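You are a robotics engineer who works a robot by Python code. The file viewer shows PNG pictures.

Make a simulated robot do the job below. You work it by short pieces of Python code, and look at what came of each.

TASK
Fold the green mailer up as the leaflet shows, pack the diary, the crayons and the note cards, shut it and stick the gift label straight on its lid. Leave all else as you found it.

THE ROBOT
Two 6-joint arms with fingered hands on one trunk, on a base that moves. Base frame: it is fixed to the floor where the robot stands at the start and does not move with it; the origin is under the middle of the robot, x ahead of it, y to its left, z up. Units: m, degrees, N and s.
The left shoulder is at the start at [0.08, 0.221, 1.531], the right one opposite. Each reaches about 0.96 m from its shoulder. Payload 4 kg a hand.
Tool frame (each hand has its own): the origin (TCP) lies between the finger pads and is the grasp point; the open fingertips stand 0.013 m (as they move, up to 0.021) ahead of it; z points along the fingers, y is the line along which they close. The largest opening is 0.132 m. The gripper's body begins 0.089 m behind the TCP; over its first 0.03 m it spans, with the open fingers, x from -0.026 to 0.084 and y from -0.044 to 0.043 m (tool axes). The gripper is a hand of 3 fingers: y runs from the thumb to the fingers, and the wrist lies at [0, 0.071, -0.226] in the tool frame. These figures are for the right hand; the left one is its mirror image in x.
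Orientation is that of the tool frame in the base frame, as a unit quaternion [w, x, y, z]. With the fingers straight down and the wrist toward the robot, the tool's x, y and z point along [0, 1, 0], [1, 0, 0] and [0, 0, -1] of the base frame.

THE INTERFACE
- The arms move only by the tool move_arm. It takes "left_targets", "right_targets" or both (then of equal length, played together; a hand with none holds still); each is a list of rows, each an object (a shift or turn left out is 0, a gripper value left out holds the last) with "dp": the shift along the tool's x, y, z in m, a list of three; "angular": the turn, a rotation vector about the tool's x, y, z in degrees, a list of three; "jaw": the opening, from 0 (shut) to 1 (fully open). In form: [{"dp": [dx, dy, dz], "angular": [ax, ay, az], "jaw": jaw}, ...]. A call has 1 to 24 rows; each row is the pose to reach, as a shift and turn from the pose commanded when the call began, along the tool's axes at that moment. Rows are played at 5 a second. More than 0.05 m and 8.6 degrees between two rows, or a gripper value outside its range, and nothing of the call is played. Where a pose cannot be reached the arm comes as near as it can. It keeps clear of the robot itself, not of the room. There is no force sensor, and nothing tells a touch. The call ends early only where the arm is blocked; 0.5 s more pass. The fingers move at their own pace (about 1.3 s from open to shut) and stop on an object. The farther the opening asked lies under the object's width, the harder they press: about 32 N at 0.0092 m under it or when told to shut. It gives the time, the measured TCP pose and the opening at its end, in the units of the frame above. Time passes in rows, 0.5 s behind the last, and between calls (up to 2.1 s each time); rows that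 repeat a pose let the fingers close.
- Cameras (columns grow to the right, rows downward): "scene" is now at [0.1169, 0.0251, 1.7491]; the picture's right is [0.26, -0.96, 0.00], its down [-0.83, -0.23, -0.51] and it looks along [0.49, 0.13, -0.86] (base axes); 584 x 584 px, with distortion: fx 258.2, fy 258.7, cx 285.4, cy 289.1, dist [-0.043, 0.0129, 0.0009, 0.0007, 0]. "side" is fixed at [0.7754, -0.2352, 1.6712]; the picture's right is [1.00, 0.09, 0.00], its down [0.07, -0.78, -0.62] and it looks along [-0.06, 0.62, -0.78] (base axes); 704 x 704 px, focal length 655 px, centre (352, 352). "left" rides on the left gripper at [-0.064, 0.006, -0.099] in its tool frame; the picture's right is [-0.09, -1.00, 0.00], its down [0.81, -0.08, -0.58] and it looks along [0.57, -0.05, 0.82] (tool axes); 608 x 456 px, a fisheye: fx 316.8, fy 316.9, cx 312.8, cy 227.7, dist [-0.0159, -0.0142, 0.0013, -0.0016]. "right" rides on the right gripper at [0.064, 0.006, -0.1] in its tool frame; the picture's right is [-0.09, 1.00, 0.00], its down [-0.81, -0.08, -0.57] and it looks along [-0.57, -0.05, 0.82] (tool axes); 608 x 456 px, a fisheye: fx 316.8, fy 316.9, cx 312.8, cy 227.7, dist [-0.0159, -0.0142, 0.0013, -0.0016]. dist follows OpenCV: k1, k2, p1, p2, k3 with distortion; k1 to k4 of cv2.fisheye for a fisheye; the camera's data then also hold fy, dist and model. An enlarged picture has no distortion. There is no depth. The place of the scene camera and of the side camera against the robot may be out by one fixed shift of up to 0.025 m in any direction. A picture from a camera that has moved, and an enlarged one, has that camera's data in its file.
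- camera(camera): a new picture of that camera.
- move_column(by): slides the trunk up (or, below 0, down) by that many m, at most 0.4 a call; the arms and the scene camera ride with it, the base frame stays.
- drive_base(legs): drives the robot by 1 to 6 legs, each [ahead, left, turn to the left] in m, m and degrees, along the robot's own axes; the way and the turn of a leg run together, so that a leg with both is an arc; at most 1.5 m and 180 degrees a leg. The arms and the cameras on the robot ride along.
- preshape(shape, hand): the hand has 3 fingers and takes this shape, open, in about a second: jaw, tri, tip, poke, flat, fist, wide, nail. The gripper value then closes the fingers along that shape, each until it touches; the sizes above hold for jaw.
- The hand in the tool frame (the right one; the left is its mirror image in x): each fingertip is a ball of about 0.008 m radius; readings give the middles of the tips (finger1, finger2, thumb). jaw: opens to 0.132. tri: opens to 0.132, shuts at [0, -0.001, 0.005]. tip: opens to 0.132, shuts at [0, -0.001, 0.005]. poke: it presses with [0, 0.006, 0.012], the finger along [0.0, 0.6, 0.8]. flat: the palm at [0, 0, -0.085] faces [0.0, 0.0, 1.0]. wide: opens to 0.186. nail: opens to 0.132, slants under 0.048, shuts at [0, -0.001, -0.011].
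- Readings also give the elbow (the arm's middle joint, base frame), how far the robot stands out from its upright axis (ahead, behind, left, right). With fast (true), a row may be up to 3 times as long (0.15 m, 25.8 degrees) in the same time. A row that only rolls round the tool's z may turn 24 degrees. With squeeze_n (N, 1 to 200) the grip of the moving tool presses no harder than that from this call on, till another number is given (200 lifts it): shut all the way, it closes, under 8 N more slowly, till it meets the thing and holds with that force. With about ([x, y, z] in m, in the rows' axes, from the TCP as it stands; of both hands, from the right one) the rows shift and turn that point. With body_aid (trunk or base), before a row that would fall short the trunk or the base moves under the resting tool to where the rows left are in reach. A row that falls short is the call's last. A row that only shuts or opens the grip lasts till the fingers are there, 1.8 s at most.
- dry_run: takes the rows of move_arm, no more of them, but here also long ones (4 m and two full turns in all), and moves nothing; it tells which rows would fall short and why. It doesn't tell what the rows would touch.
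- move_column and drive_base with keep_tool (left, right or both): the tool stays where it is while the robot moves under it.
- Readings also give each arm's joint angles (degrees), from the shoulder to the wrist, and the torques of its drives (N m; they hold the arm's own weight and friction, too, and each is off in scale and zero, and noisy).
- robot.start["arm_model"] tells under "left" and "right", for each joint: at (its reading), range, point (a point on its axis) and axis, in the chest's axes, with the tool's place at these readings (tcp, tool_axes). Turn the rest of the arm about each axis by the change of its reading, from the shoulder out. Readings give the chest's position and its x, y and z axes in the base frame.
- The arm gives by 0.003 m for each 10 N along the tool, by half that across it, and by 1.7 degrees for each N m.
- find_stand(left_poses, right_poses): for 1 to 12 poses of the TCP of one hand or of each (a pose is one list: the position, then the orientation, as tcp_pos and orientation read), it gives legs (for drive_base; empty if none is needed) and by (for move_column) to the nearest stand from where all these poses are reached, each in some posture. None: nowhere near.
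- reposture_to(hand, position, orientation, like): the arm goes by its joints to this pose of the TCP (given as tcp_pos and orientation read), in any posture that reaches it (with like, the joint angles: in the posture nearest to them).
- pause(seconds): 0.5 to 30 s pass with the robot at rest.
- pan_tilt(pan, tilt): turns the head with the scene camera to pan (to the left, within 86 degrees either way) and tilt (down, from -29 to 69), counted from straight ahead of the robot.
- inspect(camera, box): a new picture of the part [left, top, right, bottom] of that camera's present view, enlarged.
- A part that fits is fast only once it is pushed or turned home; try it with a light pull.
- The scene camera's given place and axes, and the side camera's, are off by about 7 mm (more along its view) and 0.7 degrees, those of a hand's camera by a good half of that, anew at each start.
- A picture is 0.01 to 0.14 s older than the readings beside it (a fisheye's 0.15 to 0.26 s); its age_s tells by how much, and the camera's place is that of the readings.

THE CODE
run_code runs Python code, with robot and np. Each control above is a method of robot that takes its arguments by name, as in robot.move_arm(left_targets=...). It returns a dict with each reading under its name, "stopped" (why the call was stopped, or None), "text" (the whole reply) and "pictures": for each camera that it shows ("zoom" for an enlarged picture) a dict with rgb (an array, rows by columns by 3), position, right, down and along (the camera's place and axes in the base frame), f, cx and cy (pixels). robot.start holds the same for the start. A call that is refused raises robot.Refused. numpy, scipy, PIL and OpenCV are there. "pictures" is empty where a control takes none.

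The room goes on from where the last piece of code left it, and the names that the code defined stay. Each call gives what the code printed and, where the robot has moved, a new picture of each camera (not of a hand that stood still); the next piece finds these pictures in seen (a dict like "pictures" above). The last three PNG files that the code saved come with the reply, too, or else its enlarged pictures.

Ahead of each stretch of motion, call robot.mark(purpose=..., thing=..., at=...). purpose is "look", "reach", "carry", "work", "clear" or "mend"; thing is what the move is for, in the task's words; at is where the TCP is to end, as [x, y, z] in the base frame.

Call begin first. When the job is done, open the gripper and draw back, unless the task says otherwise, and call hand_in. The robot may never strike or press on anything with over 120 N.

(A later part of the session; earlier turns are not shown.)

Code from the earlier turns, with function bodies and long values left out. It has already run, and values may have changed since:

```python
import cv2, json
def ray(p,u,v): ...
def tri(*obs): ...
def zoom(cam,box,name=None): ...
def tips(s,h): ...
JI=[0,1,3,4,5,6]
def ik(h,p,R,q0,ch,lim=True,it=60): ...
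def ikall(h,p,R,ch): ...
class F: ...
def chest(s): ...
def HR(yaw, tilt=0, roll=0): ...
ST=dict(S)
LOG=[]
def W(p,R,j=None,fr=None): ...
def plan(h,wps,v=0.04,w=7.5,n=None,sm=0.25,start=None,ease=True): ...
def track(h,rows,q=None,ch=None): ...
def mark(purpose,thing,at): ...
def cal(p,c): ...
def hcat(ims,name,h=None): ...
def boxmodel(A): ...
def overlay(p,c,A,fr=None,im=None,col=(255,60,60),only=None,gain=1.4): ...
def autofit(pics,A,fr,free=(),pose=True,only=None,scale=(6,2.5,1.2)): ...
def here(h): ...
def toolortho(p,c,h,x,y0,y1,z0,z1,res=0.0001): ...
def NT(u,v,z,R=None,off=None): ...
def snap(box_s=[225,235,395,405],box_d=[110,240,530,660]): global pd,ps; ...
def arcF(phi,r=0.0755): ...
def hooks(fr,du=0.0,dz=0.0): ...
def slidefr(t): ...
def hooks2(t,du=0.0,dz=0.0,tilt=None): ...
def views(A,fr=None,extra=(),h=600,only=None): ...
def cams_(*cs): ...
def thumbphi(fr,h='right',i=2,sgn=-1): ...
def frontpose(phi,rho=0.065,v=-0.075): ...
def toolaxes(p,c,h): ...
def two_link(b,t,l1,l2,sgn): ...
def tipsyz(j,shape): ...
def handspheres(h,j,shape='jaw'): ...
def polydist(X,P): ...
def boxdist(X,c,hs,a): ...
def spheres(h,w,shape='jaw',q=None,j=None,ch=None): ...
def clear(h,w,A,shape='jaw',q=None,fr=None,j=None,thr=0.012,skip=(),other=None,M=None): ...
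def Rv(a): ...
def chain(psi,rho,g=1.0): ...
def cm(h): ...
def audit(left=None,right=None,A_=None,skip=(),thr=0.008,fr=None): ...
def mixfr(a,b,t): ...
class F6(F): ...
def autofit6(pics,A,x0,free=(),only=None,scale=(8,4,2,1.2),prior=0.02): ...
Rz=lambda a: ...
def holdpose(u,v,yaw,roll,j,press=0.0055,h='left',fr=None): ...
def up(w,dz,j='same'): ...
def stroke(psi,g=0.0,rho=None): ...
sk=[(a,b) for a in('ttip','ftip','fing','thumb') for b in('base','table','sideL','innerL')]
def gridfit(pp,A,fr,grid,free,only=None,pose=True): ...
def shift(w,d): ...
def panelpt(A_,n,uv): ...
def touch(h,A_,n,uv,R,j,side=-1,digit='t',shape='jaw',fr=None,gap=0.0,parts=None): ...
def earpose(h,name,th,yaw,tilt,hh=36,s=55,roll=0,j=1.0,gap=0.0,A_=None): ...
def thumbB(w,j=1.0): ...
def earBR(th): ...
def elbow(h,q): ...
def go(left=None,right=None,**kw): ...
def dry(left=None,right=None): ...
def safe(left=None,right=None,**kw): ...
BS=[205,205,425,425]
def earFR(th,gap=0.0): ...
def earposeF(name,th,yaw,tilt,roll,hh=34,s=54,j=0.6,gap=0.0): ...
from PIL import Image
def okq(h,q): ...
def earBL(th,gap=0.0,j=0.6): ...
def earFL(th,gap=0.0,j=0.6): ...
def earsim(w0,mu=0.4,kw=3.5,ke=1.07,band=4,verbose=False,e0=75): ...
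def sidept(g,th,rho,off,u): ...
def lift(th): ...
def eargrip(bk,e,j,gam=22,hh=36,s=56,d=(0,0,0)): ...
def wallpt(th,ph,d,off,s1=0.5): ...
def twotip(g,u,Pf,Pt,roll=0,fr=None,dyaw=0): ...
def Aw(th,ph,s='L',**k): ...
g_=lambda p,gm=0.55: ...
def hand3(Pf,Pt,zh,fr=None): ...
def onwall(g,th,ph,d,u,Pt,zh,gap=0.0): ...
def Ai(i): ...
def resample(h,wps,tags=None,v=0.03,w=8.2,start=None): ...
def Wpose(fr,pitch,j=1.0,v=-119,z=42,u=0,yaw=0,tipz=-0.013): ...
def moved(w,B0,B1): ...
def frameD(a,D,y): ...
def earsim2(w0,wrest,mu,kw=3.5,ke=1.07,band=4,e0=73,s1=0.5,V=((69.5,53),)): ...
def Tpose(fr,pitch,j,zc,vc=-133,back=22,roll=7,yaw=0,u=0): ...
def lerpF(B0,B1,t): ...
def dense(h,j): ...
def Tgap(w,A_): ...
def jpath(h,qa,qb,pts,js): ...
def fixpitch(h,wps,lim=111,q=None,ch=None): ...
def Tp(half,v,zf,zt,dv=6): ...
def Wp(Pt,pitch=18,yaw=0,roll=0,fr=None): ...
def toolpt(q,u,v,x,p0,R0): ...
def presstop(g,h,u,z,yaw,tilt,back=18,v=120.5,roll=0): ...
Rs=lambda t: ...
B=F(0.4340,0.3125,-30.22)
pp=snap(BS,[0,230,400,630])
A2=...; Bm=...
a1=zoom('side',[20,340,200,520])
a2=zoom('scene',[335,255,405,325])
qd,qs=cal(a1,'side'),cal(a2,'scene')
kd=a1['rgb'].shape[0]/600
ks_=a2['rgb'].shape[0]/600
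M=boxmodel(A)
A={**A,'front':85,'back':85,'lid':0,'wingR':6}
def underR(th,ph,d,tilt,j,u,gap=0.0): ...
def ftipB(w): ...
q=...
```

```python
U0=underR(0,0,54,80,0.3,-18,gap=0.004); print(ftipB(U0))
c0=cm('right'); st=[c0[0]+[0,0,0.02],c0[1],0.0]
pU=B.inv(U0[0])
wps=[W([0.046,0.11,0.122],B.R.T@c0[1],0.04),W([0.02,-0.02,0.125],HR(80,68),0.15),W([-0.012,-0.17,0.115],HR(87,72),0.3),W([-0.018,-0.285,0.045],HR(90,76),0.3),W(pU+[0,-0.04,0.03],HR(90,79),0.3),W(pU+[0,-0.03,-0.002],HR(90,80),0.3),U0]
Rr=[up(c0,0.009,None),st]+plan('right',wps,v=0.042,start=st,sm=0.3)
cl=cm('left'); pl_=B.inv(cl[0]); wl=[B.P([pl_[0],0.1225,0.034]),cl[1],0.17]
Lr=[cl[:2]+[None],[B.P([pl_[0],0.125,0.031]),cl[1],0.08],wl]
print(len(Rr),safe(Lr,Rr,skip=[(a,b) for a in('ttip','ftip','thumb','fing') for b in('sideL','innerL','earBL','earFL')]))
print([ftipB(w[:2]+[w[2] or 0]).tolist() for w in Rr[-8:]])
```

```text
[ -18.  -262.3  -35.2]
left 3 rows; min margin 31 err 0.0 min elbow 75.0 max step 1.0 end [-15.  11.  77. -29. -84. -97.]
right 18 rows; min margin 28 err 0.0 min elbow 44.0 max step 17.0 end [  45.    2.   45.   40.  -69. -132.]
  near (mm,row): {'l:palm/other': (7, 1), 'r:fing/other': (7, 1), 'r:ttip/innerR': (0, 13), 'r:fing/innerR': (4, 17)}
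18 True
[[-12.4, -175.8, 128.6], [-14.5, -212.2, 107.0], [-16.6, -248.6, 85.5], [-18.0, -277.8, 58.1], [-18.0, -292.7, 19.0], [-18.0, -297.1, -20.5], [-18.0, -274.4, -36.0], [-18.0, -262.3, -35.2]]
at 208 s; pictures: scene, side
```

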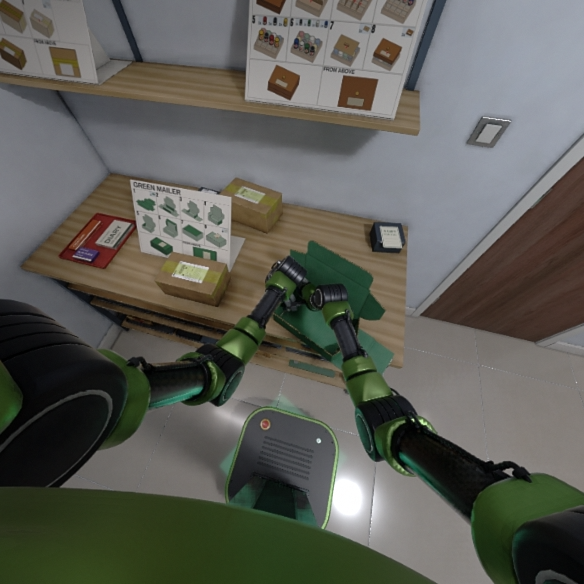

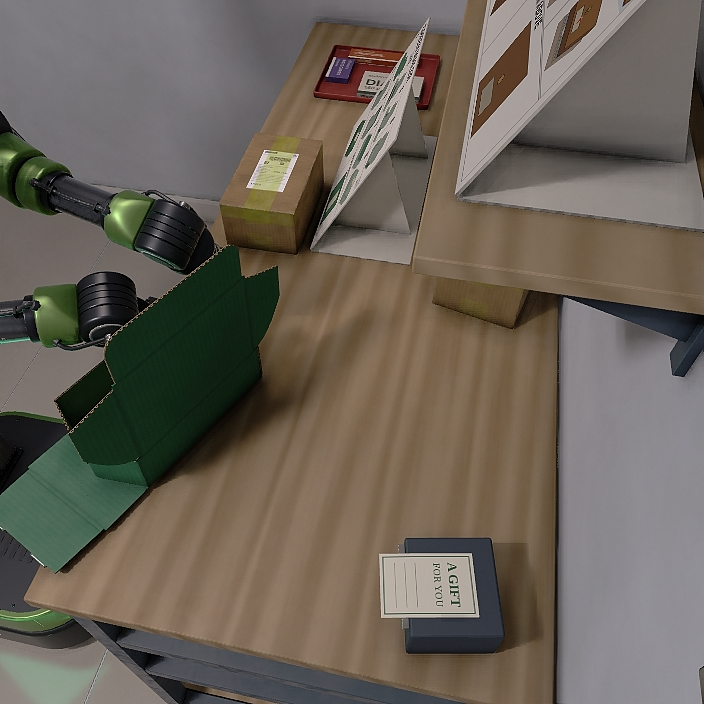

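```python
wps[3]=W([-0.018,-0.302,0.058],HR(90,76),0.3); wps[4]=W(pU+[0,-0.046,0.03],HR(90,79),0.3); wps[5]=W(pU+[0,-0.034,-0.003],HR(90,80),0.3)
Rr=[up(c0,0.009,None),st]+plan('right',wps,v=0.042,start=st,sm=0.3)
if safe(Lr,Rr,skip=[(a,b) for a in('ttip','ftip','thumb','fing') for b in('sideL','innerL','earBL','earFL')]):
    mark('reach','right side wall of the green mailer',U0[0]); r=go(Lr,Rr)
    pp=snap(BS,[0,230,400,630]); pr=cams_('right','left'); Bm,A2=autofit(pp+pr,A,B,free=['front','back','lid','wingR','sideR','earFR','earBR'],scale=(4,2,1.0))
    a1=zoom('scene',[268,285,318,335]); hcat([overlay(*pp[0],A2,Bm),g_(a1)],'z1.png',h=560)
```

```text
left 3 rows; min margin 31 err 0.0 min elbow 75.0 max step 1.0 end [-15.  11.  77. -29. -84. -97.]
right 18 rows; min margin 24 err 0.0 min elbow 43.0 max step 16.0 end [  45.    2.   45.   40.  -69. -132.]
  near (mm,row): {'l:palm/other': (7, 1), 'r:fing/other': (7, 1), 'r:fing/innerR': (4, 17)}
left B [-22.  121.3  32. ] err(mm,B) [-1.  -1.2 -2. ] ang 0.18 open 0.0208 q [-15.  11.  77. -29. -84. -97.] tq [ 1.8 12.1  8.6 -0.  -0.1  0. ]
   tips B [[-33.6, 102.6, 32.9], [-9.9, 103.1, 32.5], [-22.5, 127.7, 29.4]]
right B [ -19.7 -272.1  -61.2] err(mm,B) [-1.7 -0.1  0.5] ang 0.4 open 0.0398 q [  45.    3.   45.   40.  -69. -133.] tq [-0.8  7.   5.4  0.2 -0.5 -0. ]
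   tips B [[-31.5, -261.0, -34.7], [-8.2, -262.2, -34.5], [-19.7, -273.5, -90.3]]
fit [0.433  0.3083 0.8012] -29.29 {'front': np.float64(86.7), 'back': np.float64(84.2), 'lid': np.float64(0.7), 'wingR': np.float64(6.5), 'sideR': np.float64(-3.4), 'earFR': np.float64(67.9), 'earBR': np.float64(63.1)} inl 0.37
at 214 s; pictures: scene, right, left, side, z1.png
```

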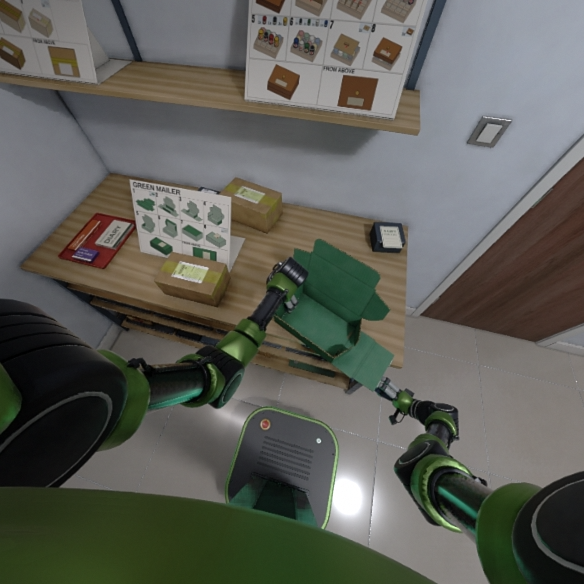

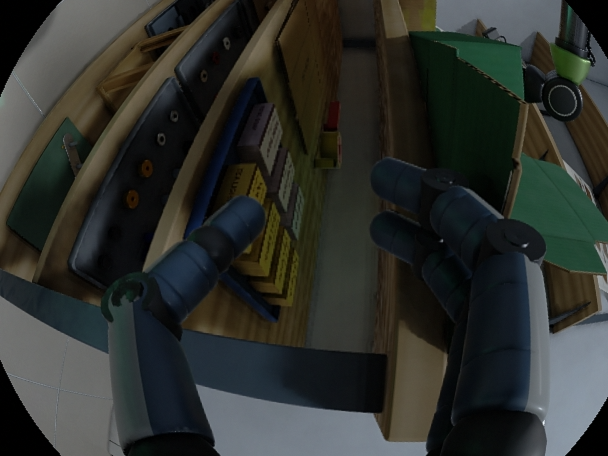

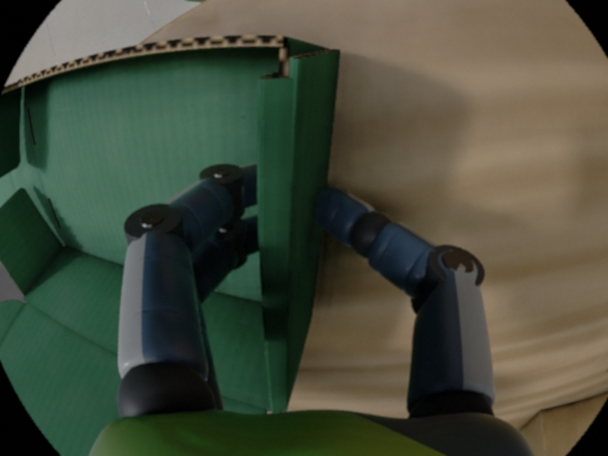

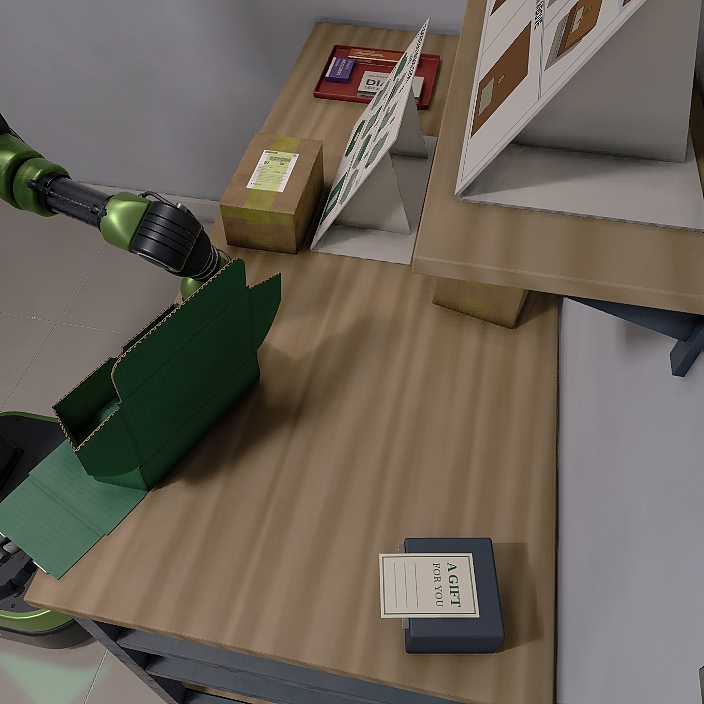

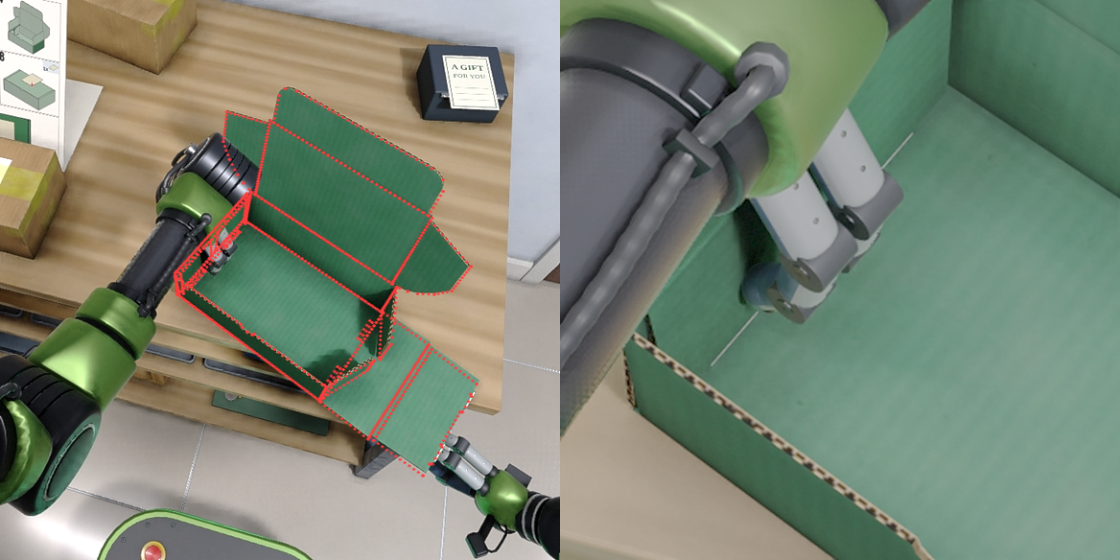

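```python
B=F(0.4328,0.3080,-29.35); A={**A,'front':86,'back':84.3,'lid':0.5,'wingR':6,'sideR':0,'earFR':65,'earBR':63}
print((B.inv(tips(ST,'left'))*1000).round(1),(B.inv(tips(ST,'right'))*1000).round(1))
U=[(2,0,54,80,0.3,-18),(8,1,55,81,0.3,-18),(16,2,56,82,0.29,-17),(26,4,58,83,0.28,-15),(36,6,59,84,0.26,-13),(46,8,60,85,0.27,-11)]
Ra=[underR(*k) for k in U]
KS=[(56,10,60,(208,60),-8),(66,12,60,(184,62),-6),(75,14,60,(165,62),-5),(82,17,60,(152,62),-5),(87,20,59,(144,62),-5),(89,24,59,(141,61),-5),(90,28,58,(140,60),-5)]
Rb=[twotip(-1,u,wallpt(th,ph,d,9.4),Pt) for th,ph,d,Pt,u in KS]
Rr=Ra+Rb; TT=[k[:2] for k in U]+[k[:2] for k in KS]
print([ftipB(w).tolist() for w in Rr],[round(w[2],2) for w in Rr])
print(safe(None,Rr,A_=lambda i:Aw(*TT[i],'R',earBR=max(63,TT[i][0]),earFR=max(65,TT[i][0]))))
```

```text
[[-33.2 107.6  32.9]
 [ -9.5 107.7  32.5]
 [-21.7 132.5  29.4]] [[ -36.7 -256.   -34.7]
 [ -13.4 -257.5  -34.5]
 [ -25.  -268.7  -90.3]]
[[-18.0, -263.3, -25.4], [-18.0, -266.4, -7.2], [-17.0, -265.8, 18.6], [-15.0, -256.8, 54.9], [-13.0, -243.6, 81.3], [-11.0, -225.8, 103.8], [-8.0, -204.5, 120.8], [-6.0, -180.5, 133.5], [-5.0, -156.9, 140.8], [-5.0, -136.3, 143.6], [-5.0, -120.9, 142.6], [-5.0, -111.6, 141.4], [-5.0, -105.4, 139.0]] [0.3, 0.3, 0.29, 0.28, 0.26, 0.27, 0.33, 0.41, 0.47, 0.5, 0.51, 0.52, 0.53]
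right 13 rows; min margin 26 err 0.0 min elbow 48.0 max step 10.0 end [ 10. -13. 102.  26. -82. -78.]
  near (mm,row): {'r:fing/innerR': (0, 0), 'r:ftip/innerR': (0, 5), 'r:ttip/sideR': (4, 11), 'r:ttip/earFR': (7, 11)}
True
at 214 s; pictures: scene, side
```

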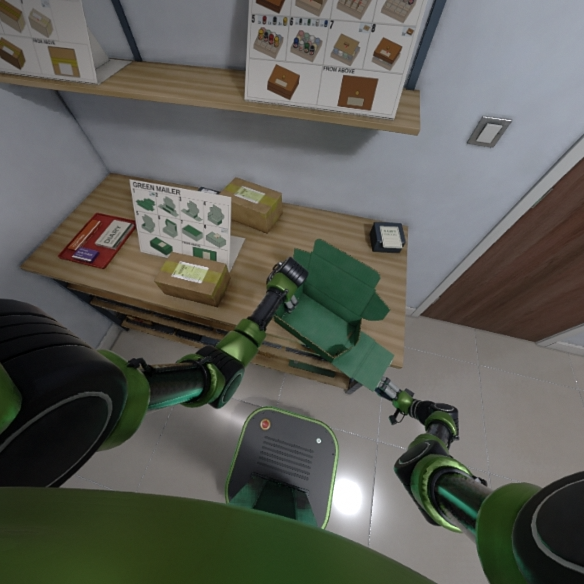

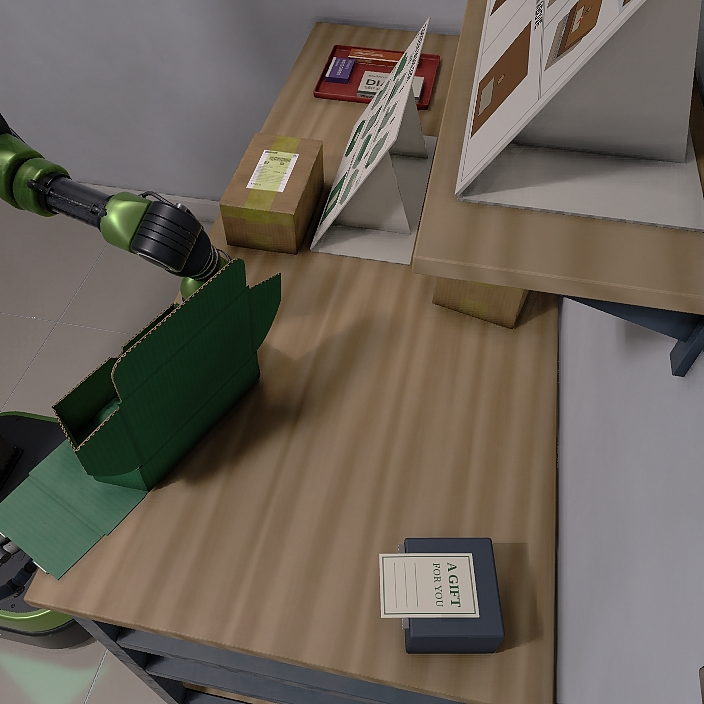

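```python
def tippress(h,u,v,yaw,tilt,roll=0,press=0.007,z0=0.0027):
    R=HR(yaw,tilt,roll); T=np.array([[0,-0.004,0.004],[0.012,0.002,0.004],[-0.012,0.002,0.004]]); z=(T@R.T)[:,2]-np.array([0.009,0.008,0.008])
    o=R@np.array([0,0,0.004]); return W([u/1000-o[0],v/1000-o[1],z0-z.min()-press],R,0.0)
hL=tippress('left',0,8,-90,36); cl=cm('left'); pl_=B.inv(cl[0])
st=[B.P([pl_[0],0.122,0.036]),cl[1],0.32]
wps=[W([pl_[0],0.122,0.085],HR(-90,8),0.3),W([-0.016,0.108,0.112],HR(-90,16),0.22),W([-0.006,0.04,0.085],HR(-90,32),0.03),up(hL,0.024)]
Lr=[[cl[0],cl[1],0.32]]+plan('left',wps,v=0.03,start=st,sm=0.3)+[up(hL,z) for z in(0.011,0.003,0)]
okk=safe(Lr,None,skip=sk[:2]+[('ftip','base'),('ftip','table')]); print(okk)
w=twotip(-1,-10,wallpt(90,170,47,9.4),(136.2,27)); q=ik('right',w[0],w[1],[10,-13,0,102,26,-82,-78],chest(ST),lim=False)[0]
print(q[JI].round(),clear('right',w,Aw(90,170,'R',earFR=90,earBR=90),q=q,other=spheres('left',hL,'jaw',track('left',Lr)[-1][0])))
```

```text
left 13 rows; min margin 19 err 0.0 min elbow 65.0 max step 7.0 end [-17.  15.  65.  -4. -80. -96.]
  near (mm,row): {'l:ttip/sideL': (8, 3), 'l:thumb/base': (-5, 12), 'l:palm/innerL': (2, 12), 'l:thumb/table': (-2, 12)}
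True
[ -23.    3.   87.  -22. -112.  -48.] {'ttip/earBR': 11, 'ttip/earFR': 3, 'thumb/earFR': 12, 'ftip/earFR': 12, 'ttip/sideR': 0, 'thumb/sideR': 9, 'fing/innerR': 10, 'ftip/innerR': 0}
at 214 s; pictures: scene, side
```

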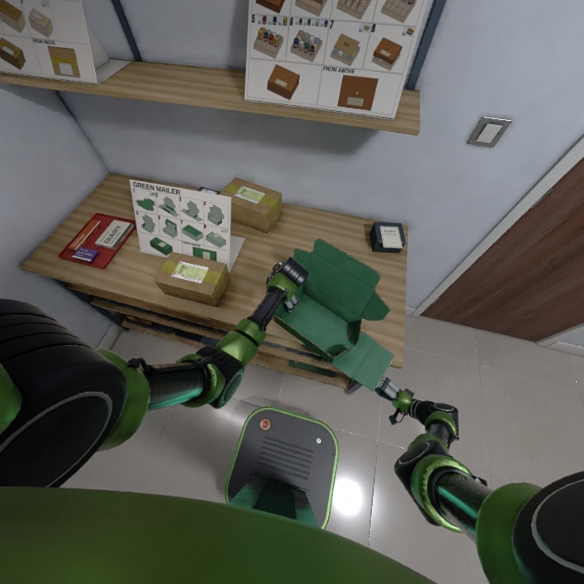

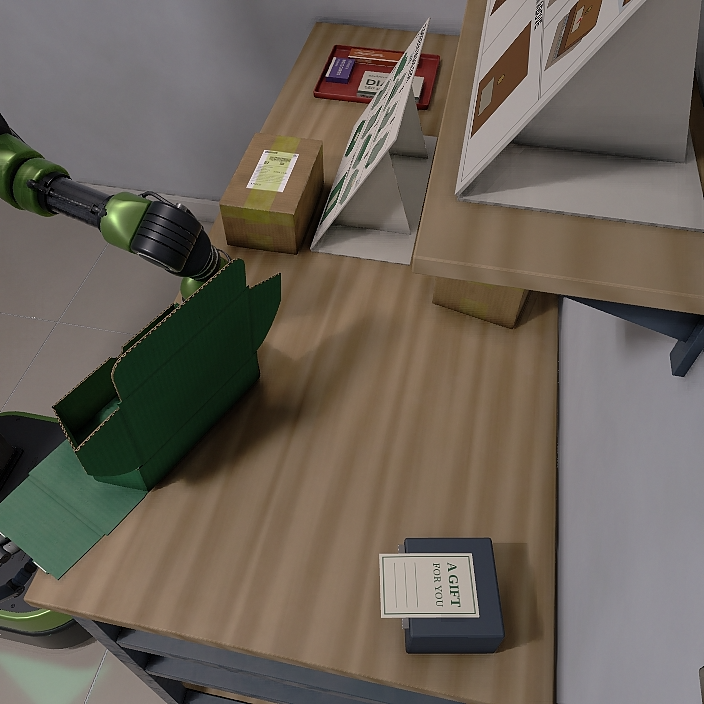

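```python
hL=tippress('left',0,8,-90,33); wps[-1]=up(hL,0.024); wps[-2]=W([-0.006,0.04,0.085],HR(-90,30),0.03)
Lr=[[cl[0],cl[1],0.32]]+plan('left',wps,v=0.03,start=st,sm=0.3)+[up(hL,z) for z in(0.011,0.003,0)]
if safe(Lr,None,skip=sk[:2]+[('ftip','base'),('ftip','table')]):
    mark('reach','base of the green mailer',hL[0]); r=go(Lr,None)
    pp=snap(BS,[0,230,400,630]); pr=cams_('right','left'); Bm,A2=autofit(pp+pr,A,B,free=['front','back','lid','wingR','earFR','earBR'],scale=(4,2,1.0))
    a1=zoom('scene',[268,285,318,335]); hcat([overlay(*pp[0],A2,Bm),g_(a1)],'z1.png',h=560)
```

```text
left 13 rows; min margin 19 err 0.0 min elbow 66.0 max step 6.0 end [-18.  15.  66.  -7. -81. -94.]
  near (mm,row): {'l:ttip/sideL': (8, 3), 'l:thumb/base': (-4, 12), 'l:thumb/table': (-1, 12), 'l:palm/innerL': (8, 12)}
left B [-0.3 11.9 11.4] err(mm,B) [-0.3  1.7  1.2] ang 0.21 open 0.0 q [-18.  15.  66.  -7. -81. -94.] tq [ 2.2  8.8  4.  -0.2  0.5  0.4]
   tips B [[-11.8, 9.7, 9.7], [11.5, 9.4, 9.0], [0.2, 9.3, 12.4]]
fit [0.4305 0.3029 0.8012] -28.41 {'front': np.float64(83.7), 'back': np.float64(85.6), 'lid': np.float64(-0.6), 'wingR': np.float64(7.4), 'earFR': np.float64(68.8), 'earBR': np.float64(63.4)} inl 0.35
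at 219 s; pictures: scene, left, side, z1.png
```

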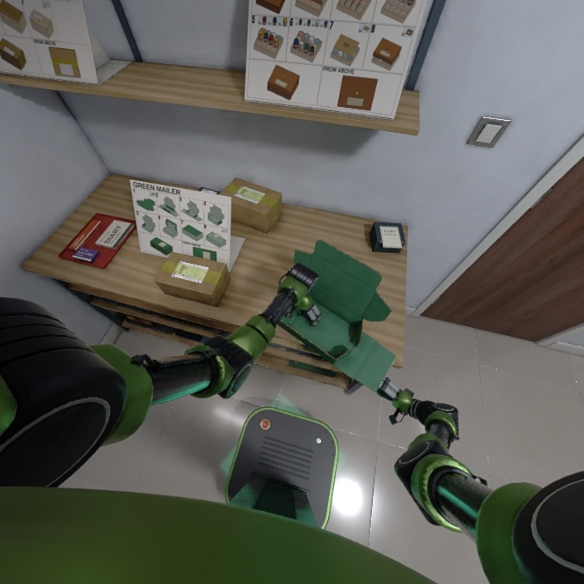

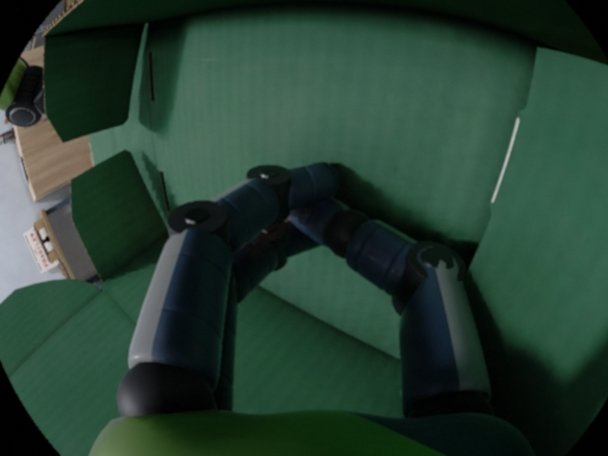

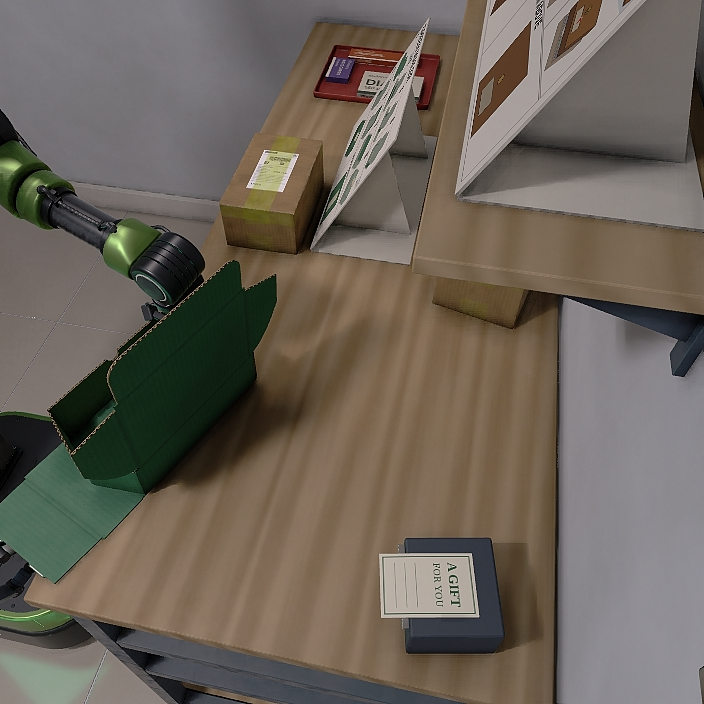

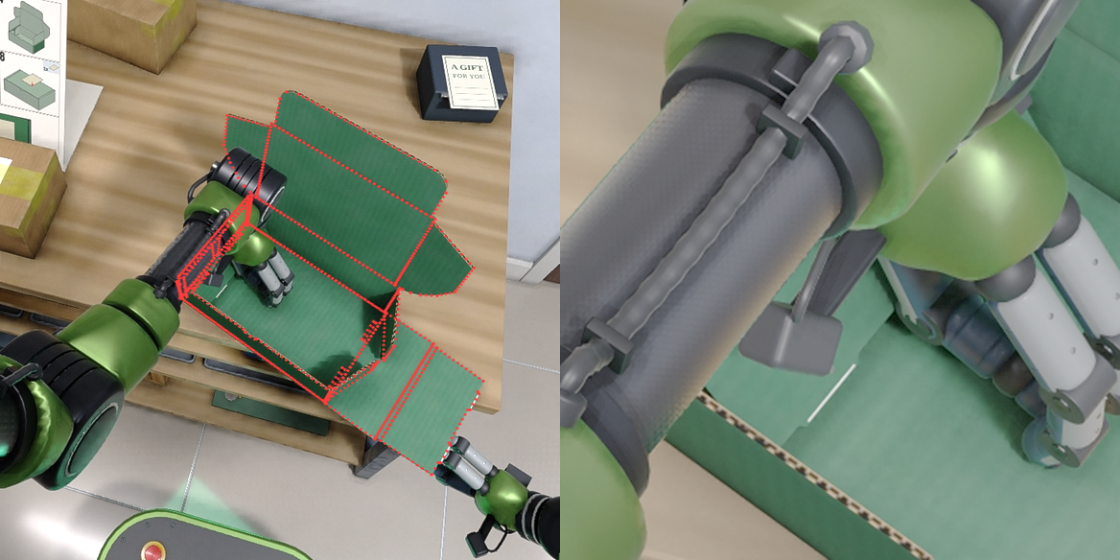

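```python
ks_all=set(); 
for L_ in LOG: ks_all|=set(L_.keys())
print([k for k in ks_all if not k.startswith(('left_','right_'))]); print(sum('lick' in L_.get('text','') for L_ in LOG))
B=F(0.4305,0.3029,-28.41); A={**A,**{k:A2[k] for k in('front','back','lid','wingR','earFR','earBR')}}
zl=zoom('left',[400,0,608,300]); zs=zoom('scene',[262,280,332,350]); zd=zoom('side',[110,270,230,390])
hcat([g_(zl),g_(zs),g_(zd)],'z1.png',h=520); print(zl['rgb'].shape,zs['rgb'].shape)
```

```text
['head pan, tilt', 'stands out', 'stopped', "right joints allow a turn about the tool's z of", 'robot x, y, heading', 'right hand out of reach, approached as far as the arm can', 'chest axes', 'trunk travel left (down, up)', "left joints allow a turn about the tool's z of", 'text', 'time_s', 'chest position']
0
(608, 608, 3) (584, 584, 3)
at 219 s; pictures: z1.png
```

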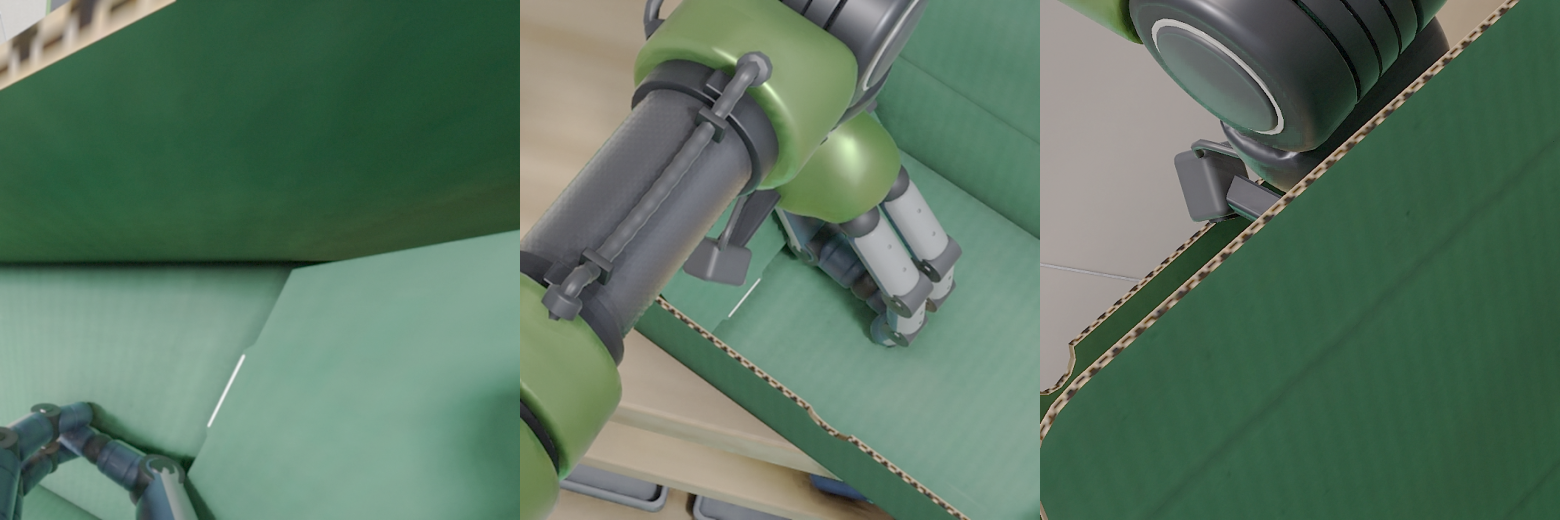

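```python
ql,qs=cal(zl,'left'),cal(zs,'scene'); kl=608/520; ks_=584/520
for n,l,s in(('front end',(244,355),(209,317)),('back end',(209,427),(240,279))):
    X,e=tri((ql,l[0]*kl,l[1]*kl),(qs,s[0]*ks_,s[1]*ks_)); print(n,(B.inv(X)*1000).round(1),e)
def onu(q,px,u):
    o,d=ray(q,*px); o=B.inv(o); d=B.R.T@d; return ((o+d*(u/1000-o[0])/d[0])*1000).round(1)
print(onu(ql,(293*kl,268*kl),-76),onu(ql,(520*kl,230*kl),-78), (B.inv(ql['position'])*1000).round())
pl=cams_('left')[0][0]; z2=zoom('left',[500,0,608,130]); Image.fromarray(np.hstack([g_(pl),cv2.resize(g_(z2),(456,456))])).save('z1.png')
print((B.inv(tips(ST,'left'))*1000).round(1))
```

```text
front end [-54.6  79.6  15.3] [0.0009, 0.0009]
back end [-32.6  77.9  26.9] [0.0012, 0.0012]
[-76.   79.9  18. ] [-78.  102.1  36.9] [-65.  71. 109.]
[[-12.   15.5   9.7]
 [ 11.3  14.8   9. ]
 [ -0.   14.9  12.4]]
at 219 s; pictures: z1.png
```

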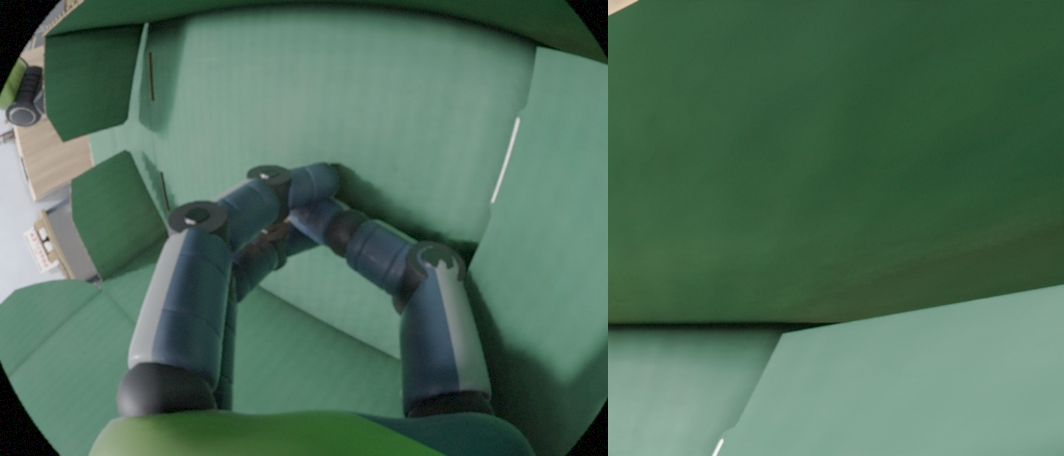

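```python
A={**A,'sideL':77,'topL':60,'innerL':87,'earFL':80,'earBL':80}
U=[(2,0,55,80,0.3,-18),(8,1,55,81,0.3,-18),(16,2,56,82,0.29,-17),(26,4,58,83,0.28,-15),(36,6,59,84,0.26,-13),(46,8,60,85,0.27,-11)]
Ra=[underR(*k) for k in U]
KS=[(56,10,60,(208,60),-8),(66,12,60,(184,62),-6),(75,14,60,(165,62),-5),(82,17,60,(152,62),-5),(87,20,59,(144,62),-5),(89,24,59,(141,61),-5),(90,28,58,(140,60),-5)]
Rb=[twotip(-1,u,wallpt(th,ph,d,9.4),Pt) for th,ph,d,Pt,u in KS]
Rr=Ra+Rb; TT=[k[:2] for k in U]+[k[:2] for k in KS]
Lr=[up(cm('left'),-0.003,None)]
if safe(None,Rr,A_=lambda i:Aw(*TT[i],'R',earBR=max(63,TT[i][0]),earFR=max(65,TT[i][0]))):
    mark('work','right side wall of the green mailer',Rr[-1][0]); r=go(Lr,Rr)
    pp=snap(BS,[0,230,400,630]); pr=cams_('right','left'); Bm,A2=autofit(pp+pr,Aw(90,28,'R',earBR=90,earFR=90),B,free=['front','back','lid','wingR','sideR','topR'],scale=(4,2,1.0))
    hcat([overlay(*pp[0],A2,Bm),overlay(*pr[1],A2,Bm,gain=1.6)],'z1.png',h=560)
```

```text
right 13 rows; min margin 25 err 0.0 min elbow 47.0 max step 10.0 end [ 11. -13. 101.  26. -84. -80.]
  near (mm,row): {'r:fing/innerR': (0, 0), 'r:ftip/innerR': (0, 5), 'r:ttip/sideR': (4, 11), 'r:ttip/earFR': (8, 11)}
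left B [ 0.1 18.  11.6] err(mm,B) [0.4 2.3 4.4] ang 0.41 open 0.0 q [-18.  16.  66.  -7. -80. -94.] tq [-0.4  7.   1.5  0.2 -0.2  0.1]
   tips B [[-12.6, 14.6, 9.0], [12.6, 13.0, 9.9], [0.2, 16.6, 11.7]]
right B [  -4.8 -133.9  110.8] err(mm,B) [ 0.2 -6.8  8.9] ang 1.18 open 0.0645 q [ 11. -13. 103.  25. -85. -80.] tq [-4.4  0.1  0.5 -1.   0.2  0.1]
   tips B [[-17.5, -112.0, 146.0], [7.4, -111.9, 147.0], [-3.4, -147.1, 75.6]]
fit [0.4328 0.3025 0.8012] -28.71 {'front': np.float64(81.1), 'back': np.float64(85.1), 'lid': np.float64(-2.0), 'wingR': np.float64(5.9), 'sideR': np.float64(102.1), 'topR': np.float64(-6.6)} inl 0.35
at 222 s; pictures: scene, right, side, z1.png
```

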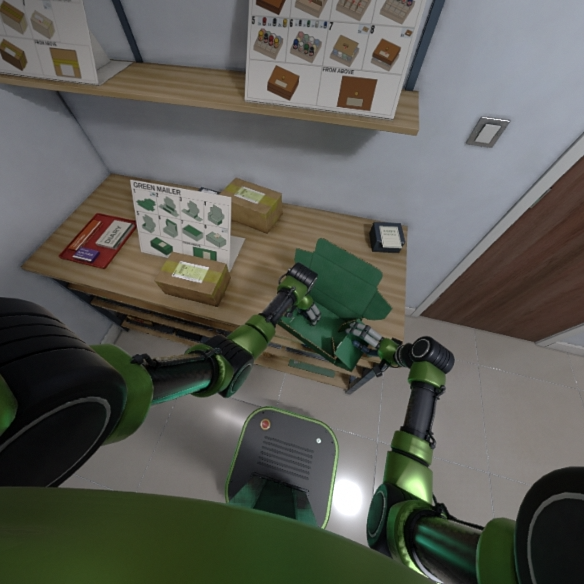

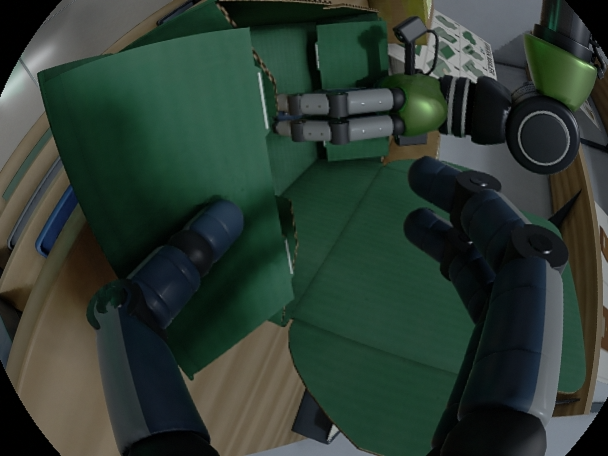

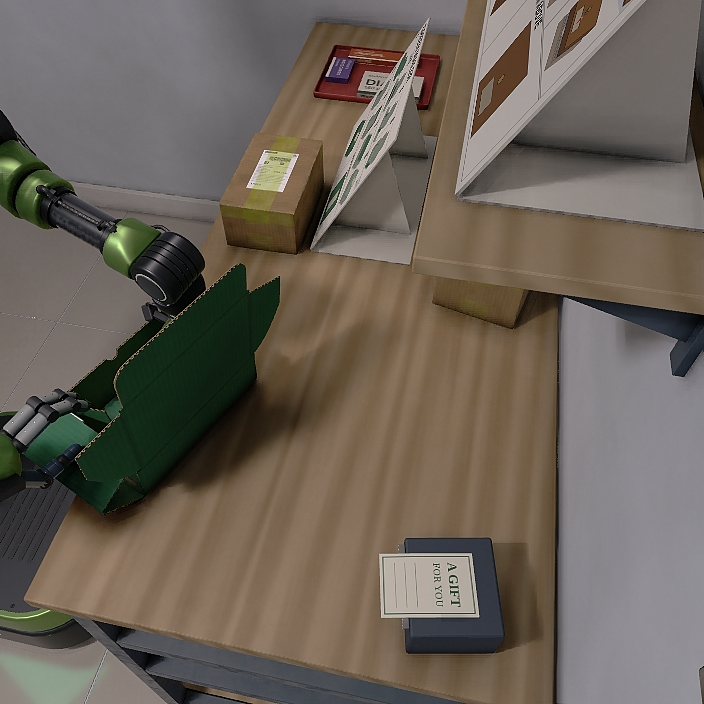

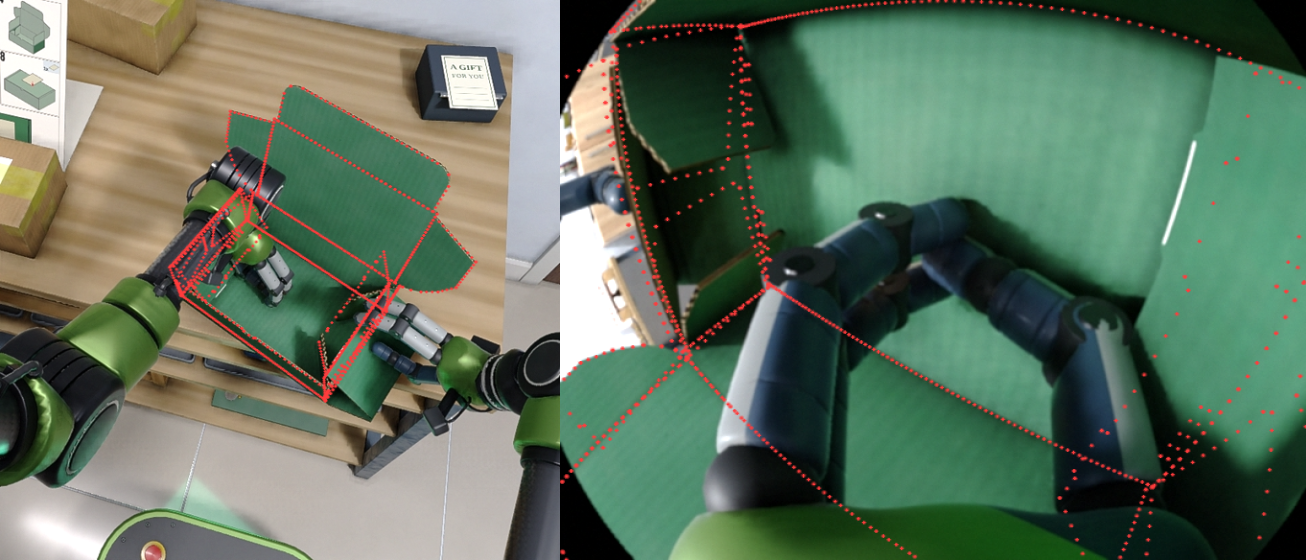

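```python
zs=zoom('scene',[315,310,385,380]); zd=zoom('side',[10,390,160,540]); zr=pr[0][0]
best=[]
for s0,p0 in((12,115),(20,105),(28,100)):
    Bm,A2=autofit([(zs,'scene'),(zd,'side'),(zr,'right')],{**A,'front':82,'sideR':s0,'topR':p0/2,'innerR':p0/2,'earFR':115,'earBR':115},F(0.432,0.3027,-28.6),free=['sideR','topR','innerR'],pose=False,only=['sideR','innerR','topR'],scale=(10,5,2,1.0))
hcat([overlay(zs,'scene',A2,Bm,only=['sideR','innerR','ear','front'],gain=1.8),overlay(zd,'side',A2,Bm,only=['sideR','innerR','ear'],gain=2.2)],'z1.png',h=600)
Image.fromarray(overlay(zr,'right',A2,Bm,only=['sideR','innerR','ear'],gain=1.8)).save('z2.png')
```

```text
fit [0.432  0.3027 0.8012] -28.6 {'sideR': np.float64(16.5), 'topR': np.float64(15.8), 'innerR': np.float64(92.4)} inl 0.2
fit [0.432  0.3027 0.8012] -28.6 {'sideR': np.float64(36.7), 'topR': np.float64(233.1), 'innerR': np.float64(-158.8)} inl 0.39
fit [0.432  0.3027 0.8012] -28.6 {'sideR': np.float64(35.7), 'topR': np.float64(44.9), 'innerR': np.float64(52.9)} inl 0.35
at 222 s; pictures: z1.png, z2.png
```

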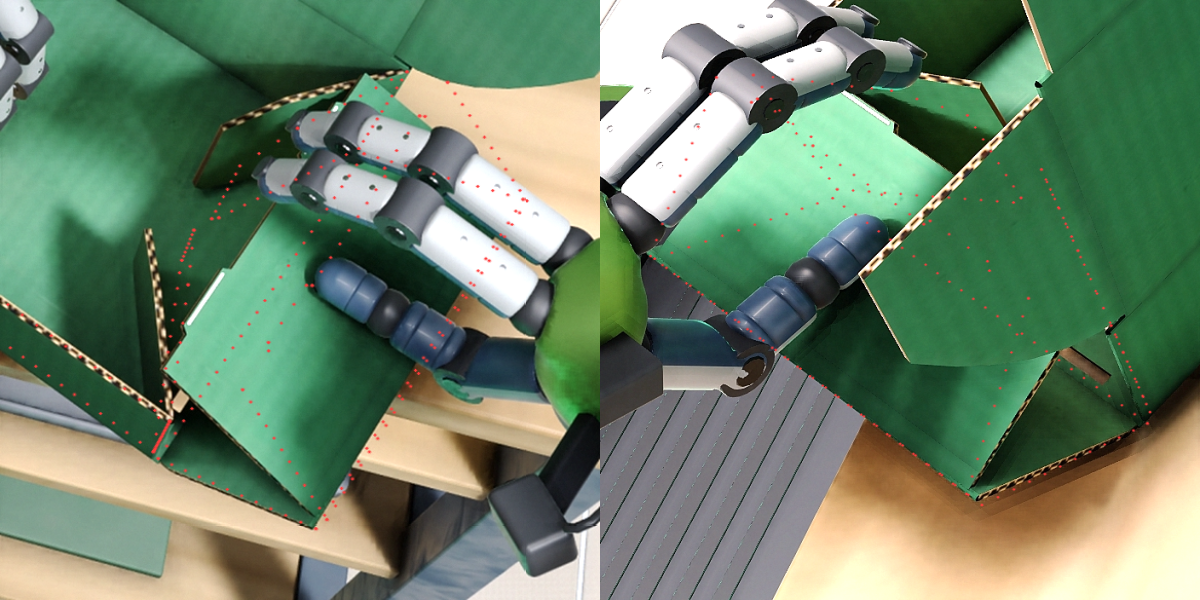

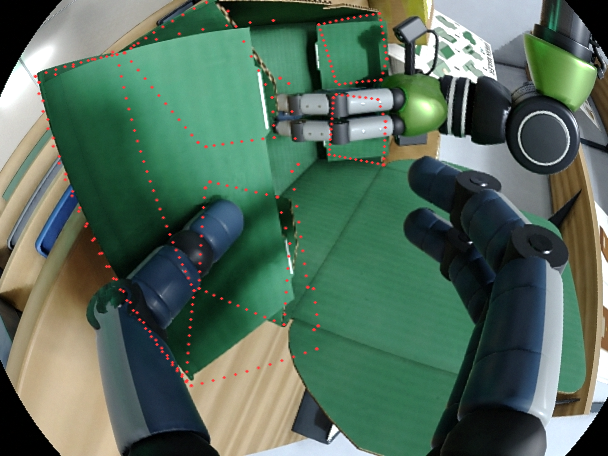

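```python
B=F(0.432,0.3027,-28.6)
qs,qd,qr=cal(zs,'scene'),cal(zd,'side'),cal(zr,'right'); ks_=584/600; kd=704/600
for n,ob in(('strip front',[(qs,313*ks_,525*ks_),(qr,40,76)]),('tip front',[(qs,164*ks_,369*ks_),(qr,249,29)]),('tip back',[(qs,365*ks_,74*ks_),(qr,285,324)]),('strip back',[(qd,377*kd,495*kd),(qr,191,378)]),('earF tip top',[(qs,149*ks_,229*ks_),(qr,277,130)])):
    X,e=tri(*ob); print(n,(B.inv(X)*1000).round(1),e)
print((B.inv(tips(ST,'right'))*1000).round(1))
def onz_(q,px,z):
    o,d=ray(q,*px); o=B.inv(o); d=B.R.T@d; return ((o+d*(z/1000-o[2])/d[2])*1000).round(1)
print('earF',onz_(qs,(149*ks_,229*ks_),68),onz_(qs,(168*ks_,414*ks_),74),'earB',onz_(qs,(221*ks_,127*ks_),65),onz_(qs,(405*ks_,71*ks_),74))
```

```text
strip front [ -81.8 -185.7   45.4] [0.0003, 0.0003]
tip front [ -76.4 -110.9   76.6] [0.0006, 0.0006]
tip back [  83.2 -116.1   72.4] [0.008, 0.008]
strip back [  80.2 -185.3   48.3] [0.0009, 0.0009]
earF tip top [-22.7 -76.   60. ] [0.0041, 0.0041]
[[ -18.5 -112.6  146. ]
 [   6.4 -112.4  147. ]
 [  -4.4 -147.6   75.6]]
earF [-30.3 -76.3  68. ] [ -89.5 -121.2   74. ] earB [ 25.1 -75.8  65. ] [  87.3 -122.4   74. ]
at 222 s; pictures: none, as the robot has not moved
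```

```python
A={**A,'front':83.5,'back':85.3,'lid':-1}
def outpt(th,rho,off=10.4):
    t=np.radians(th); return np.array([126+rho*np.cos(t)+off*np.sin(t),1.3+rho*np.sin(t)-off*np.cos(t)])
print(wallpt(37,122,60,9.4).round(1),wallpt(37,122,22,10.4).round(1),outpt(37,64).round(1))
Pt0=np.array([149,76.5]); Pf1=wallpt(37,121,60,9.4); Pt1=wallpt(37,121,22,10.4)
hd=[]
for t in (0.05,0.22,0.42,0.62,0.82,1.0):
    Pt=Pt0+(Pt1-Pt0)*t; D=Pf1-Pt1; tl=np.radians(62+(np.degrees(np.arctan2(D[1],-D[0]))-62)*t); L=80+(np.linalg.norm(D)-80)*t
    hd.append((37,121,Pt+L*np.array([-np.cos(tl),np.sin(tl)]),Pt))
hd+=[(37,121,Pf1,np.array(p)) for p in((183,69),(199,57),(202,42),(194,32))]+[(37,121,Pf1,outpt(37,64,11.5))]
for th,ph,d in((42,118,60),(52,113,59),(63,107,58),(74,100,57),(83,94,56),(88,91,55),(90,92,54)): hd.append((th,ph,wallpt(th,ph,d,9.4),outpt(th,np.interp(th,[37,90],[64,57]),10.6)))
Rr=[twotip(-1,-6,Pf,Pt) for th,ph,Pf,Pt in hd]; print([round(w[2],2) for w in Rr],[round(np.degrees(np.arctan2(k[2][1]-k[3][1],k[3][0]-k[2][0]))) for k in hd])
Rr,ix=resample('right',Rr)
print(safe(None,Rr,A_=lambda i:Aw(*hd[ix[i]][:2],'R',earBR=100,earFR=100)))
```

```text
[132.7  83.7] [168.5  71.1] [183.4  31.5]
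[0.46, 0.41, 0.34, 0.28, 0.22, 0.16, 0.27, 0.41, 0.48, 0.48, 0.43, 0.43, 0.43, 0.44, 0.45, 0.46, 0.46, 0.45] [60, 53, 45, 36, 28, 20, 18, 23, 32, 41, 47, 45, 40, 35, 31, 28, 26, 24]
right 23 rows; min margin 4 err 0.0 min elbow 98.0 max step 7.0 end [ -17.   -1.   98.  -13. -108.  -54.]
  near (mm,row): {'r:ttip/innerR': (-2, 0), 'r:thumb/innerR': (6, 0), 'r:ftip/innerR': (0, 8), 'r:ttip/sideR': (0, 16), 'r:thumb/sideR': (4, 15)}
True
at 222 s; pictures: scene, side
```

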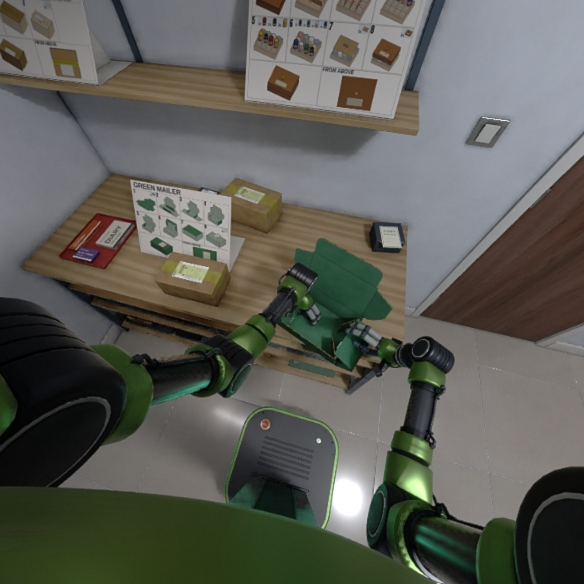

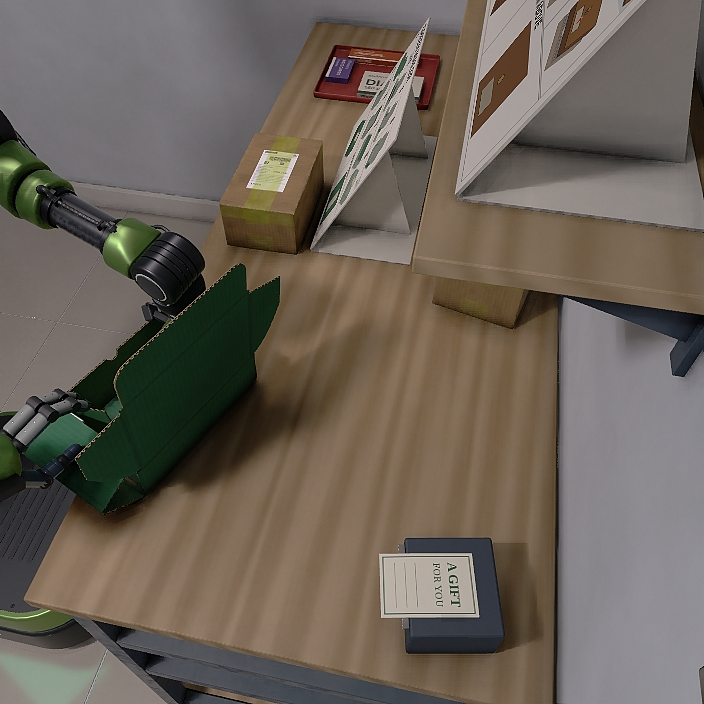

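```python
Pt0=np.array([146.5,73]); n_=np.array([0.33,0.945]); Pf1=np.array([119.5,75.2])+8*n_-1.0*n_; print(Pf1)
hd=[]
for t in (0.04,0.22,0.42,0.62,0.82,1.0):
    Pt=Pt0+np.array([2.5,1.0])*t; D=Pf1-(Pt0+[2.5,1.0]); tl=np.radians(62+(np.degrees(np.arctan2(D[1],-D[0]))-62)*t); L=80+(np.linalg.norm(D)-80)*t
    hd.append((37,123,Pt+L*np.array([-np.cos(tl),np.sin(tl)]),Pt))
hd+=[(37,123,Pf1,np.array(p)) for p in((166,76),(185,70),(199,57),(202,42),(194,32))]+[(37,123,Pf1+[0,1],outpt(37,64,11))]
for th,ph,d in((42,118,65),(52,113,63),(63,107,61),(74,100,59),(83,94,57),(88,91,55),(90,92,54)): hd.append((th,ph,wallpt(th,ph,d,9.4),outpt(th,np.interp(th,[37,90],[64,57]),10.6)))
Rr=[twotip(-1,-6,Pf,Pt) for th,ph,Pf,Pt in hd]; print([round(w[2],2) for w in Rr],[round(np.degrees(np.arctan2(k[2][1]-k[3][1],k[3][0]-k[2][0]))) for k in hd])
Ra,ia=resample('right',Rr[:12],w=8.5); Rb,ib=resample('right',Rr[12:],start=Rr[11],w=8.5); ix=ia+[12+i for i in ib]
if safe(None,Ra+Rb,A_=lambda i:Aw(*hd[ix[i]][:2],'R',earBR=100,earFR=100)):
    mark('mend','right side wall of the green mailer',Ra[-1][0]); r=go(None,Ra)
    zs=zoom('scene',[315,310,385,380]); Image.fromarray(g_(zs)).save('z1.png')
```

```text
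[121.81   81.815]
[0.46, 0.39, 0.31, 0.23, 0.16, 0.08, 0.21, 0.36, 0.49, 0.55, 0.54, 0.48, 0.47, 0.46, 0.46, 0.46, 0.46, 0.46, 0.45] [60, 52, 43, 34, 24, 16, 7, 11, 18, 26, 35, 40, 43, 39, 34, 31, 28, 26, 24]
right 24 rows; min margin -4 err 0.0 min elbow 96.0 max step 8.0 end [ -17.   -1.   98.  -13. -108.  -54.]
  near (mm,row): {'r:ttip/innerR': (-4, 0), 'r:thumb/innerR': (3, 0), 'r:ftip/innerR': (-5, 13), 'r:ftip/earFR': (6, 8), 'r:fing/innerR': (6, 8), 'r:ttip/sideR': (0, 16), 'r:thumb/sideR': (2, 16)}
  LIMIT right
at 222 s; pictures: none, as the robot has not moved
```

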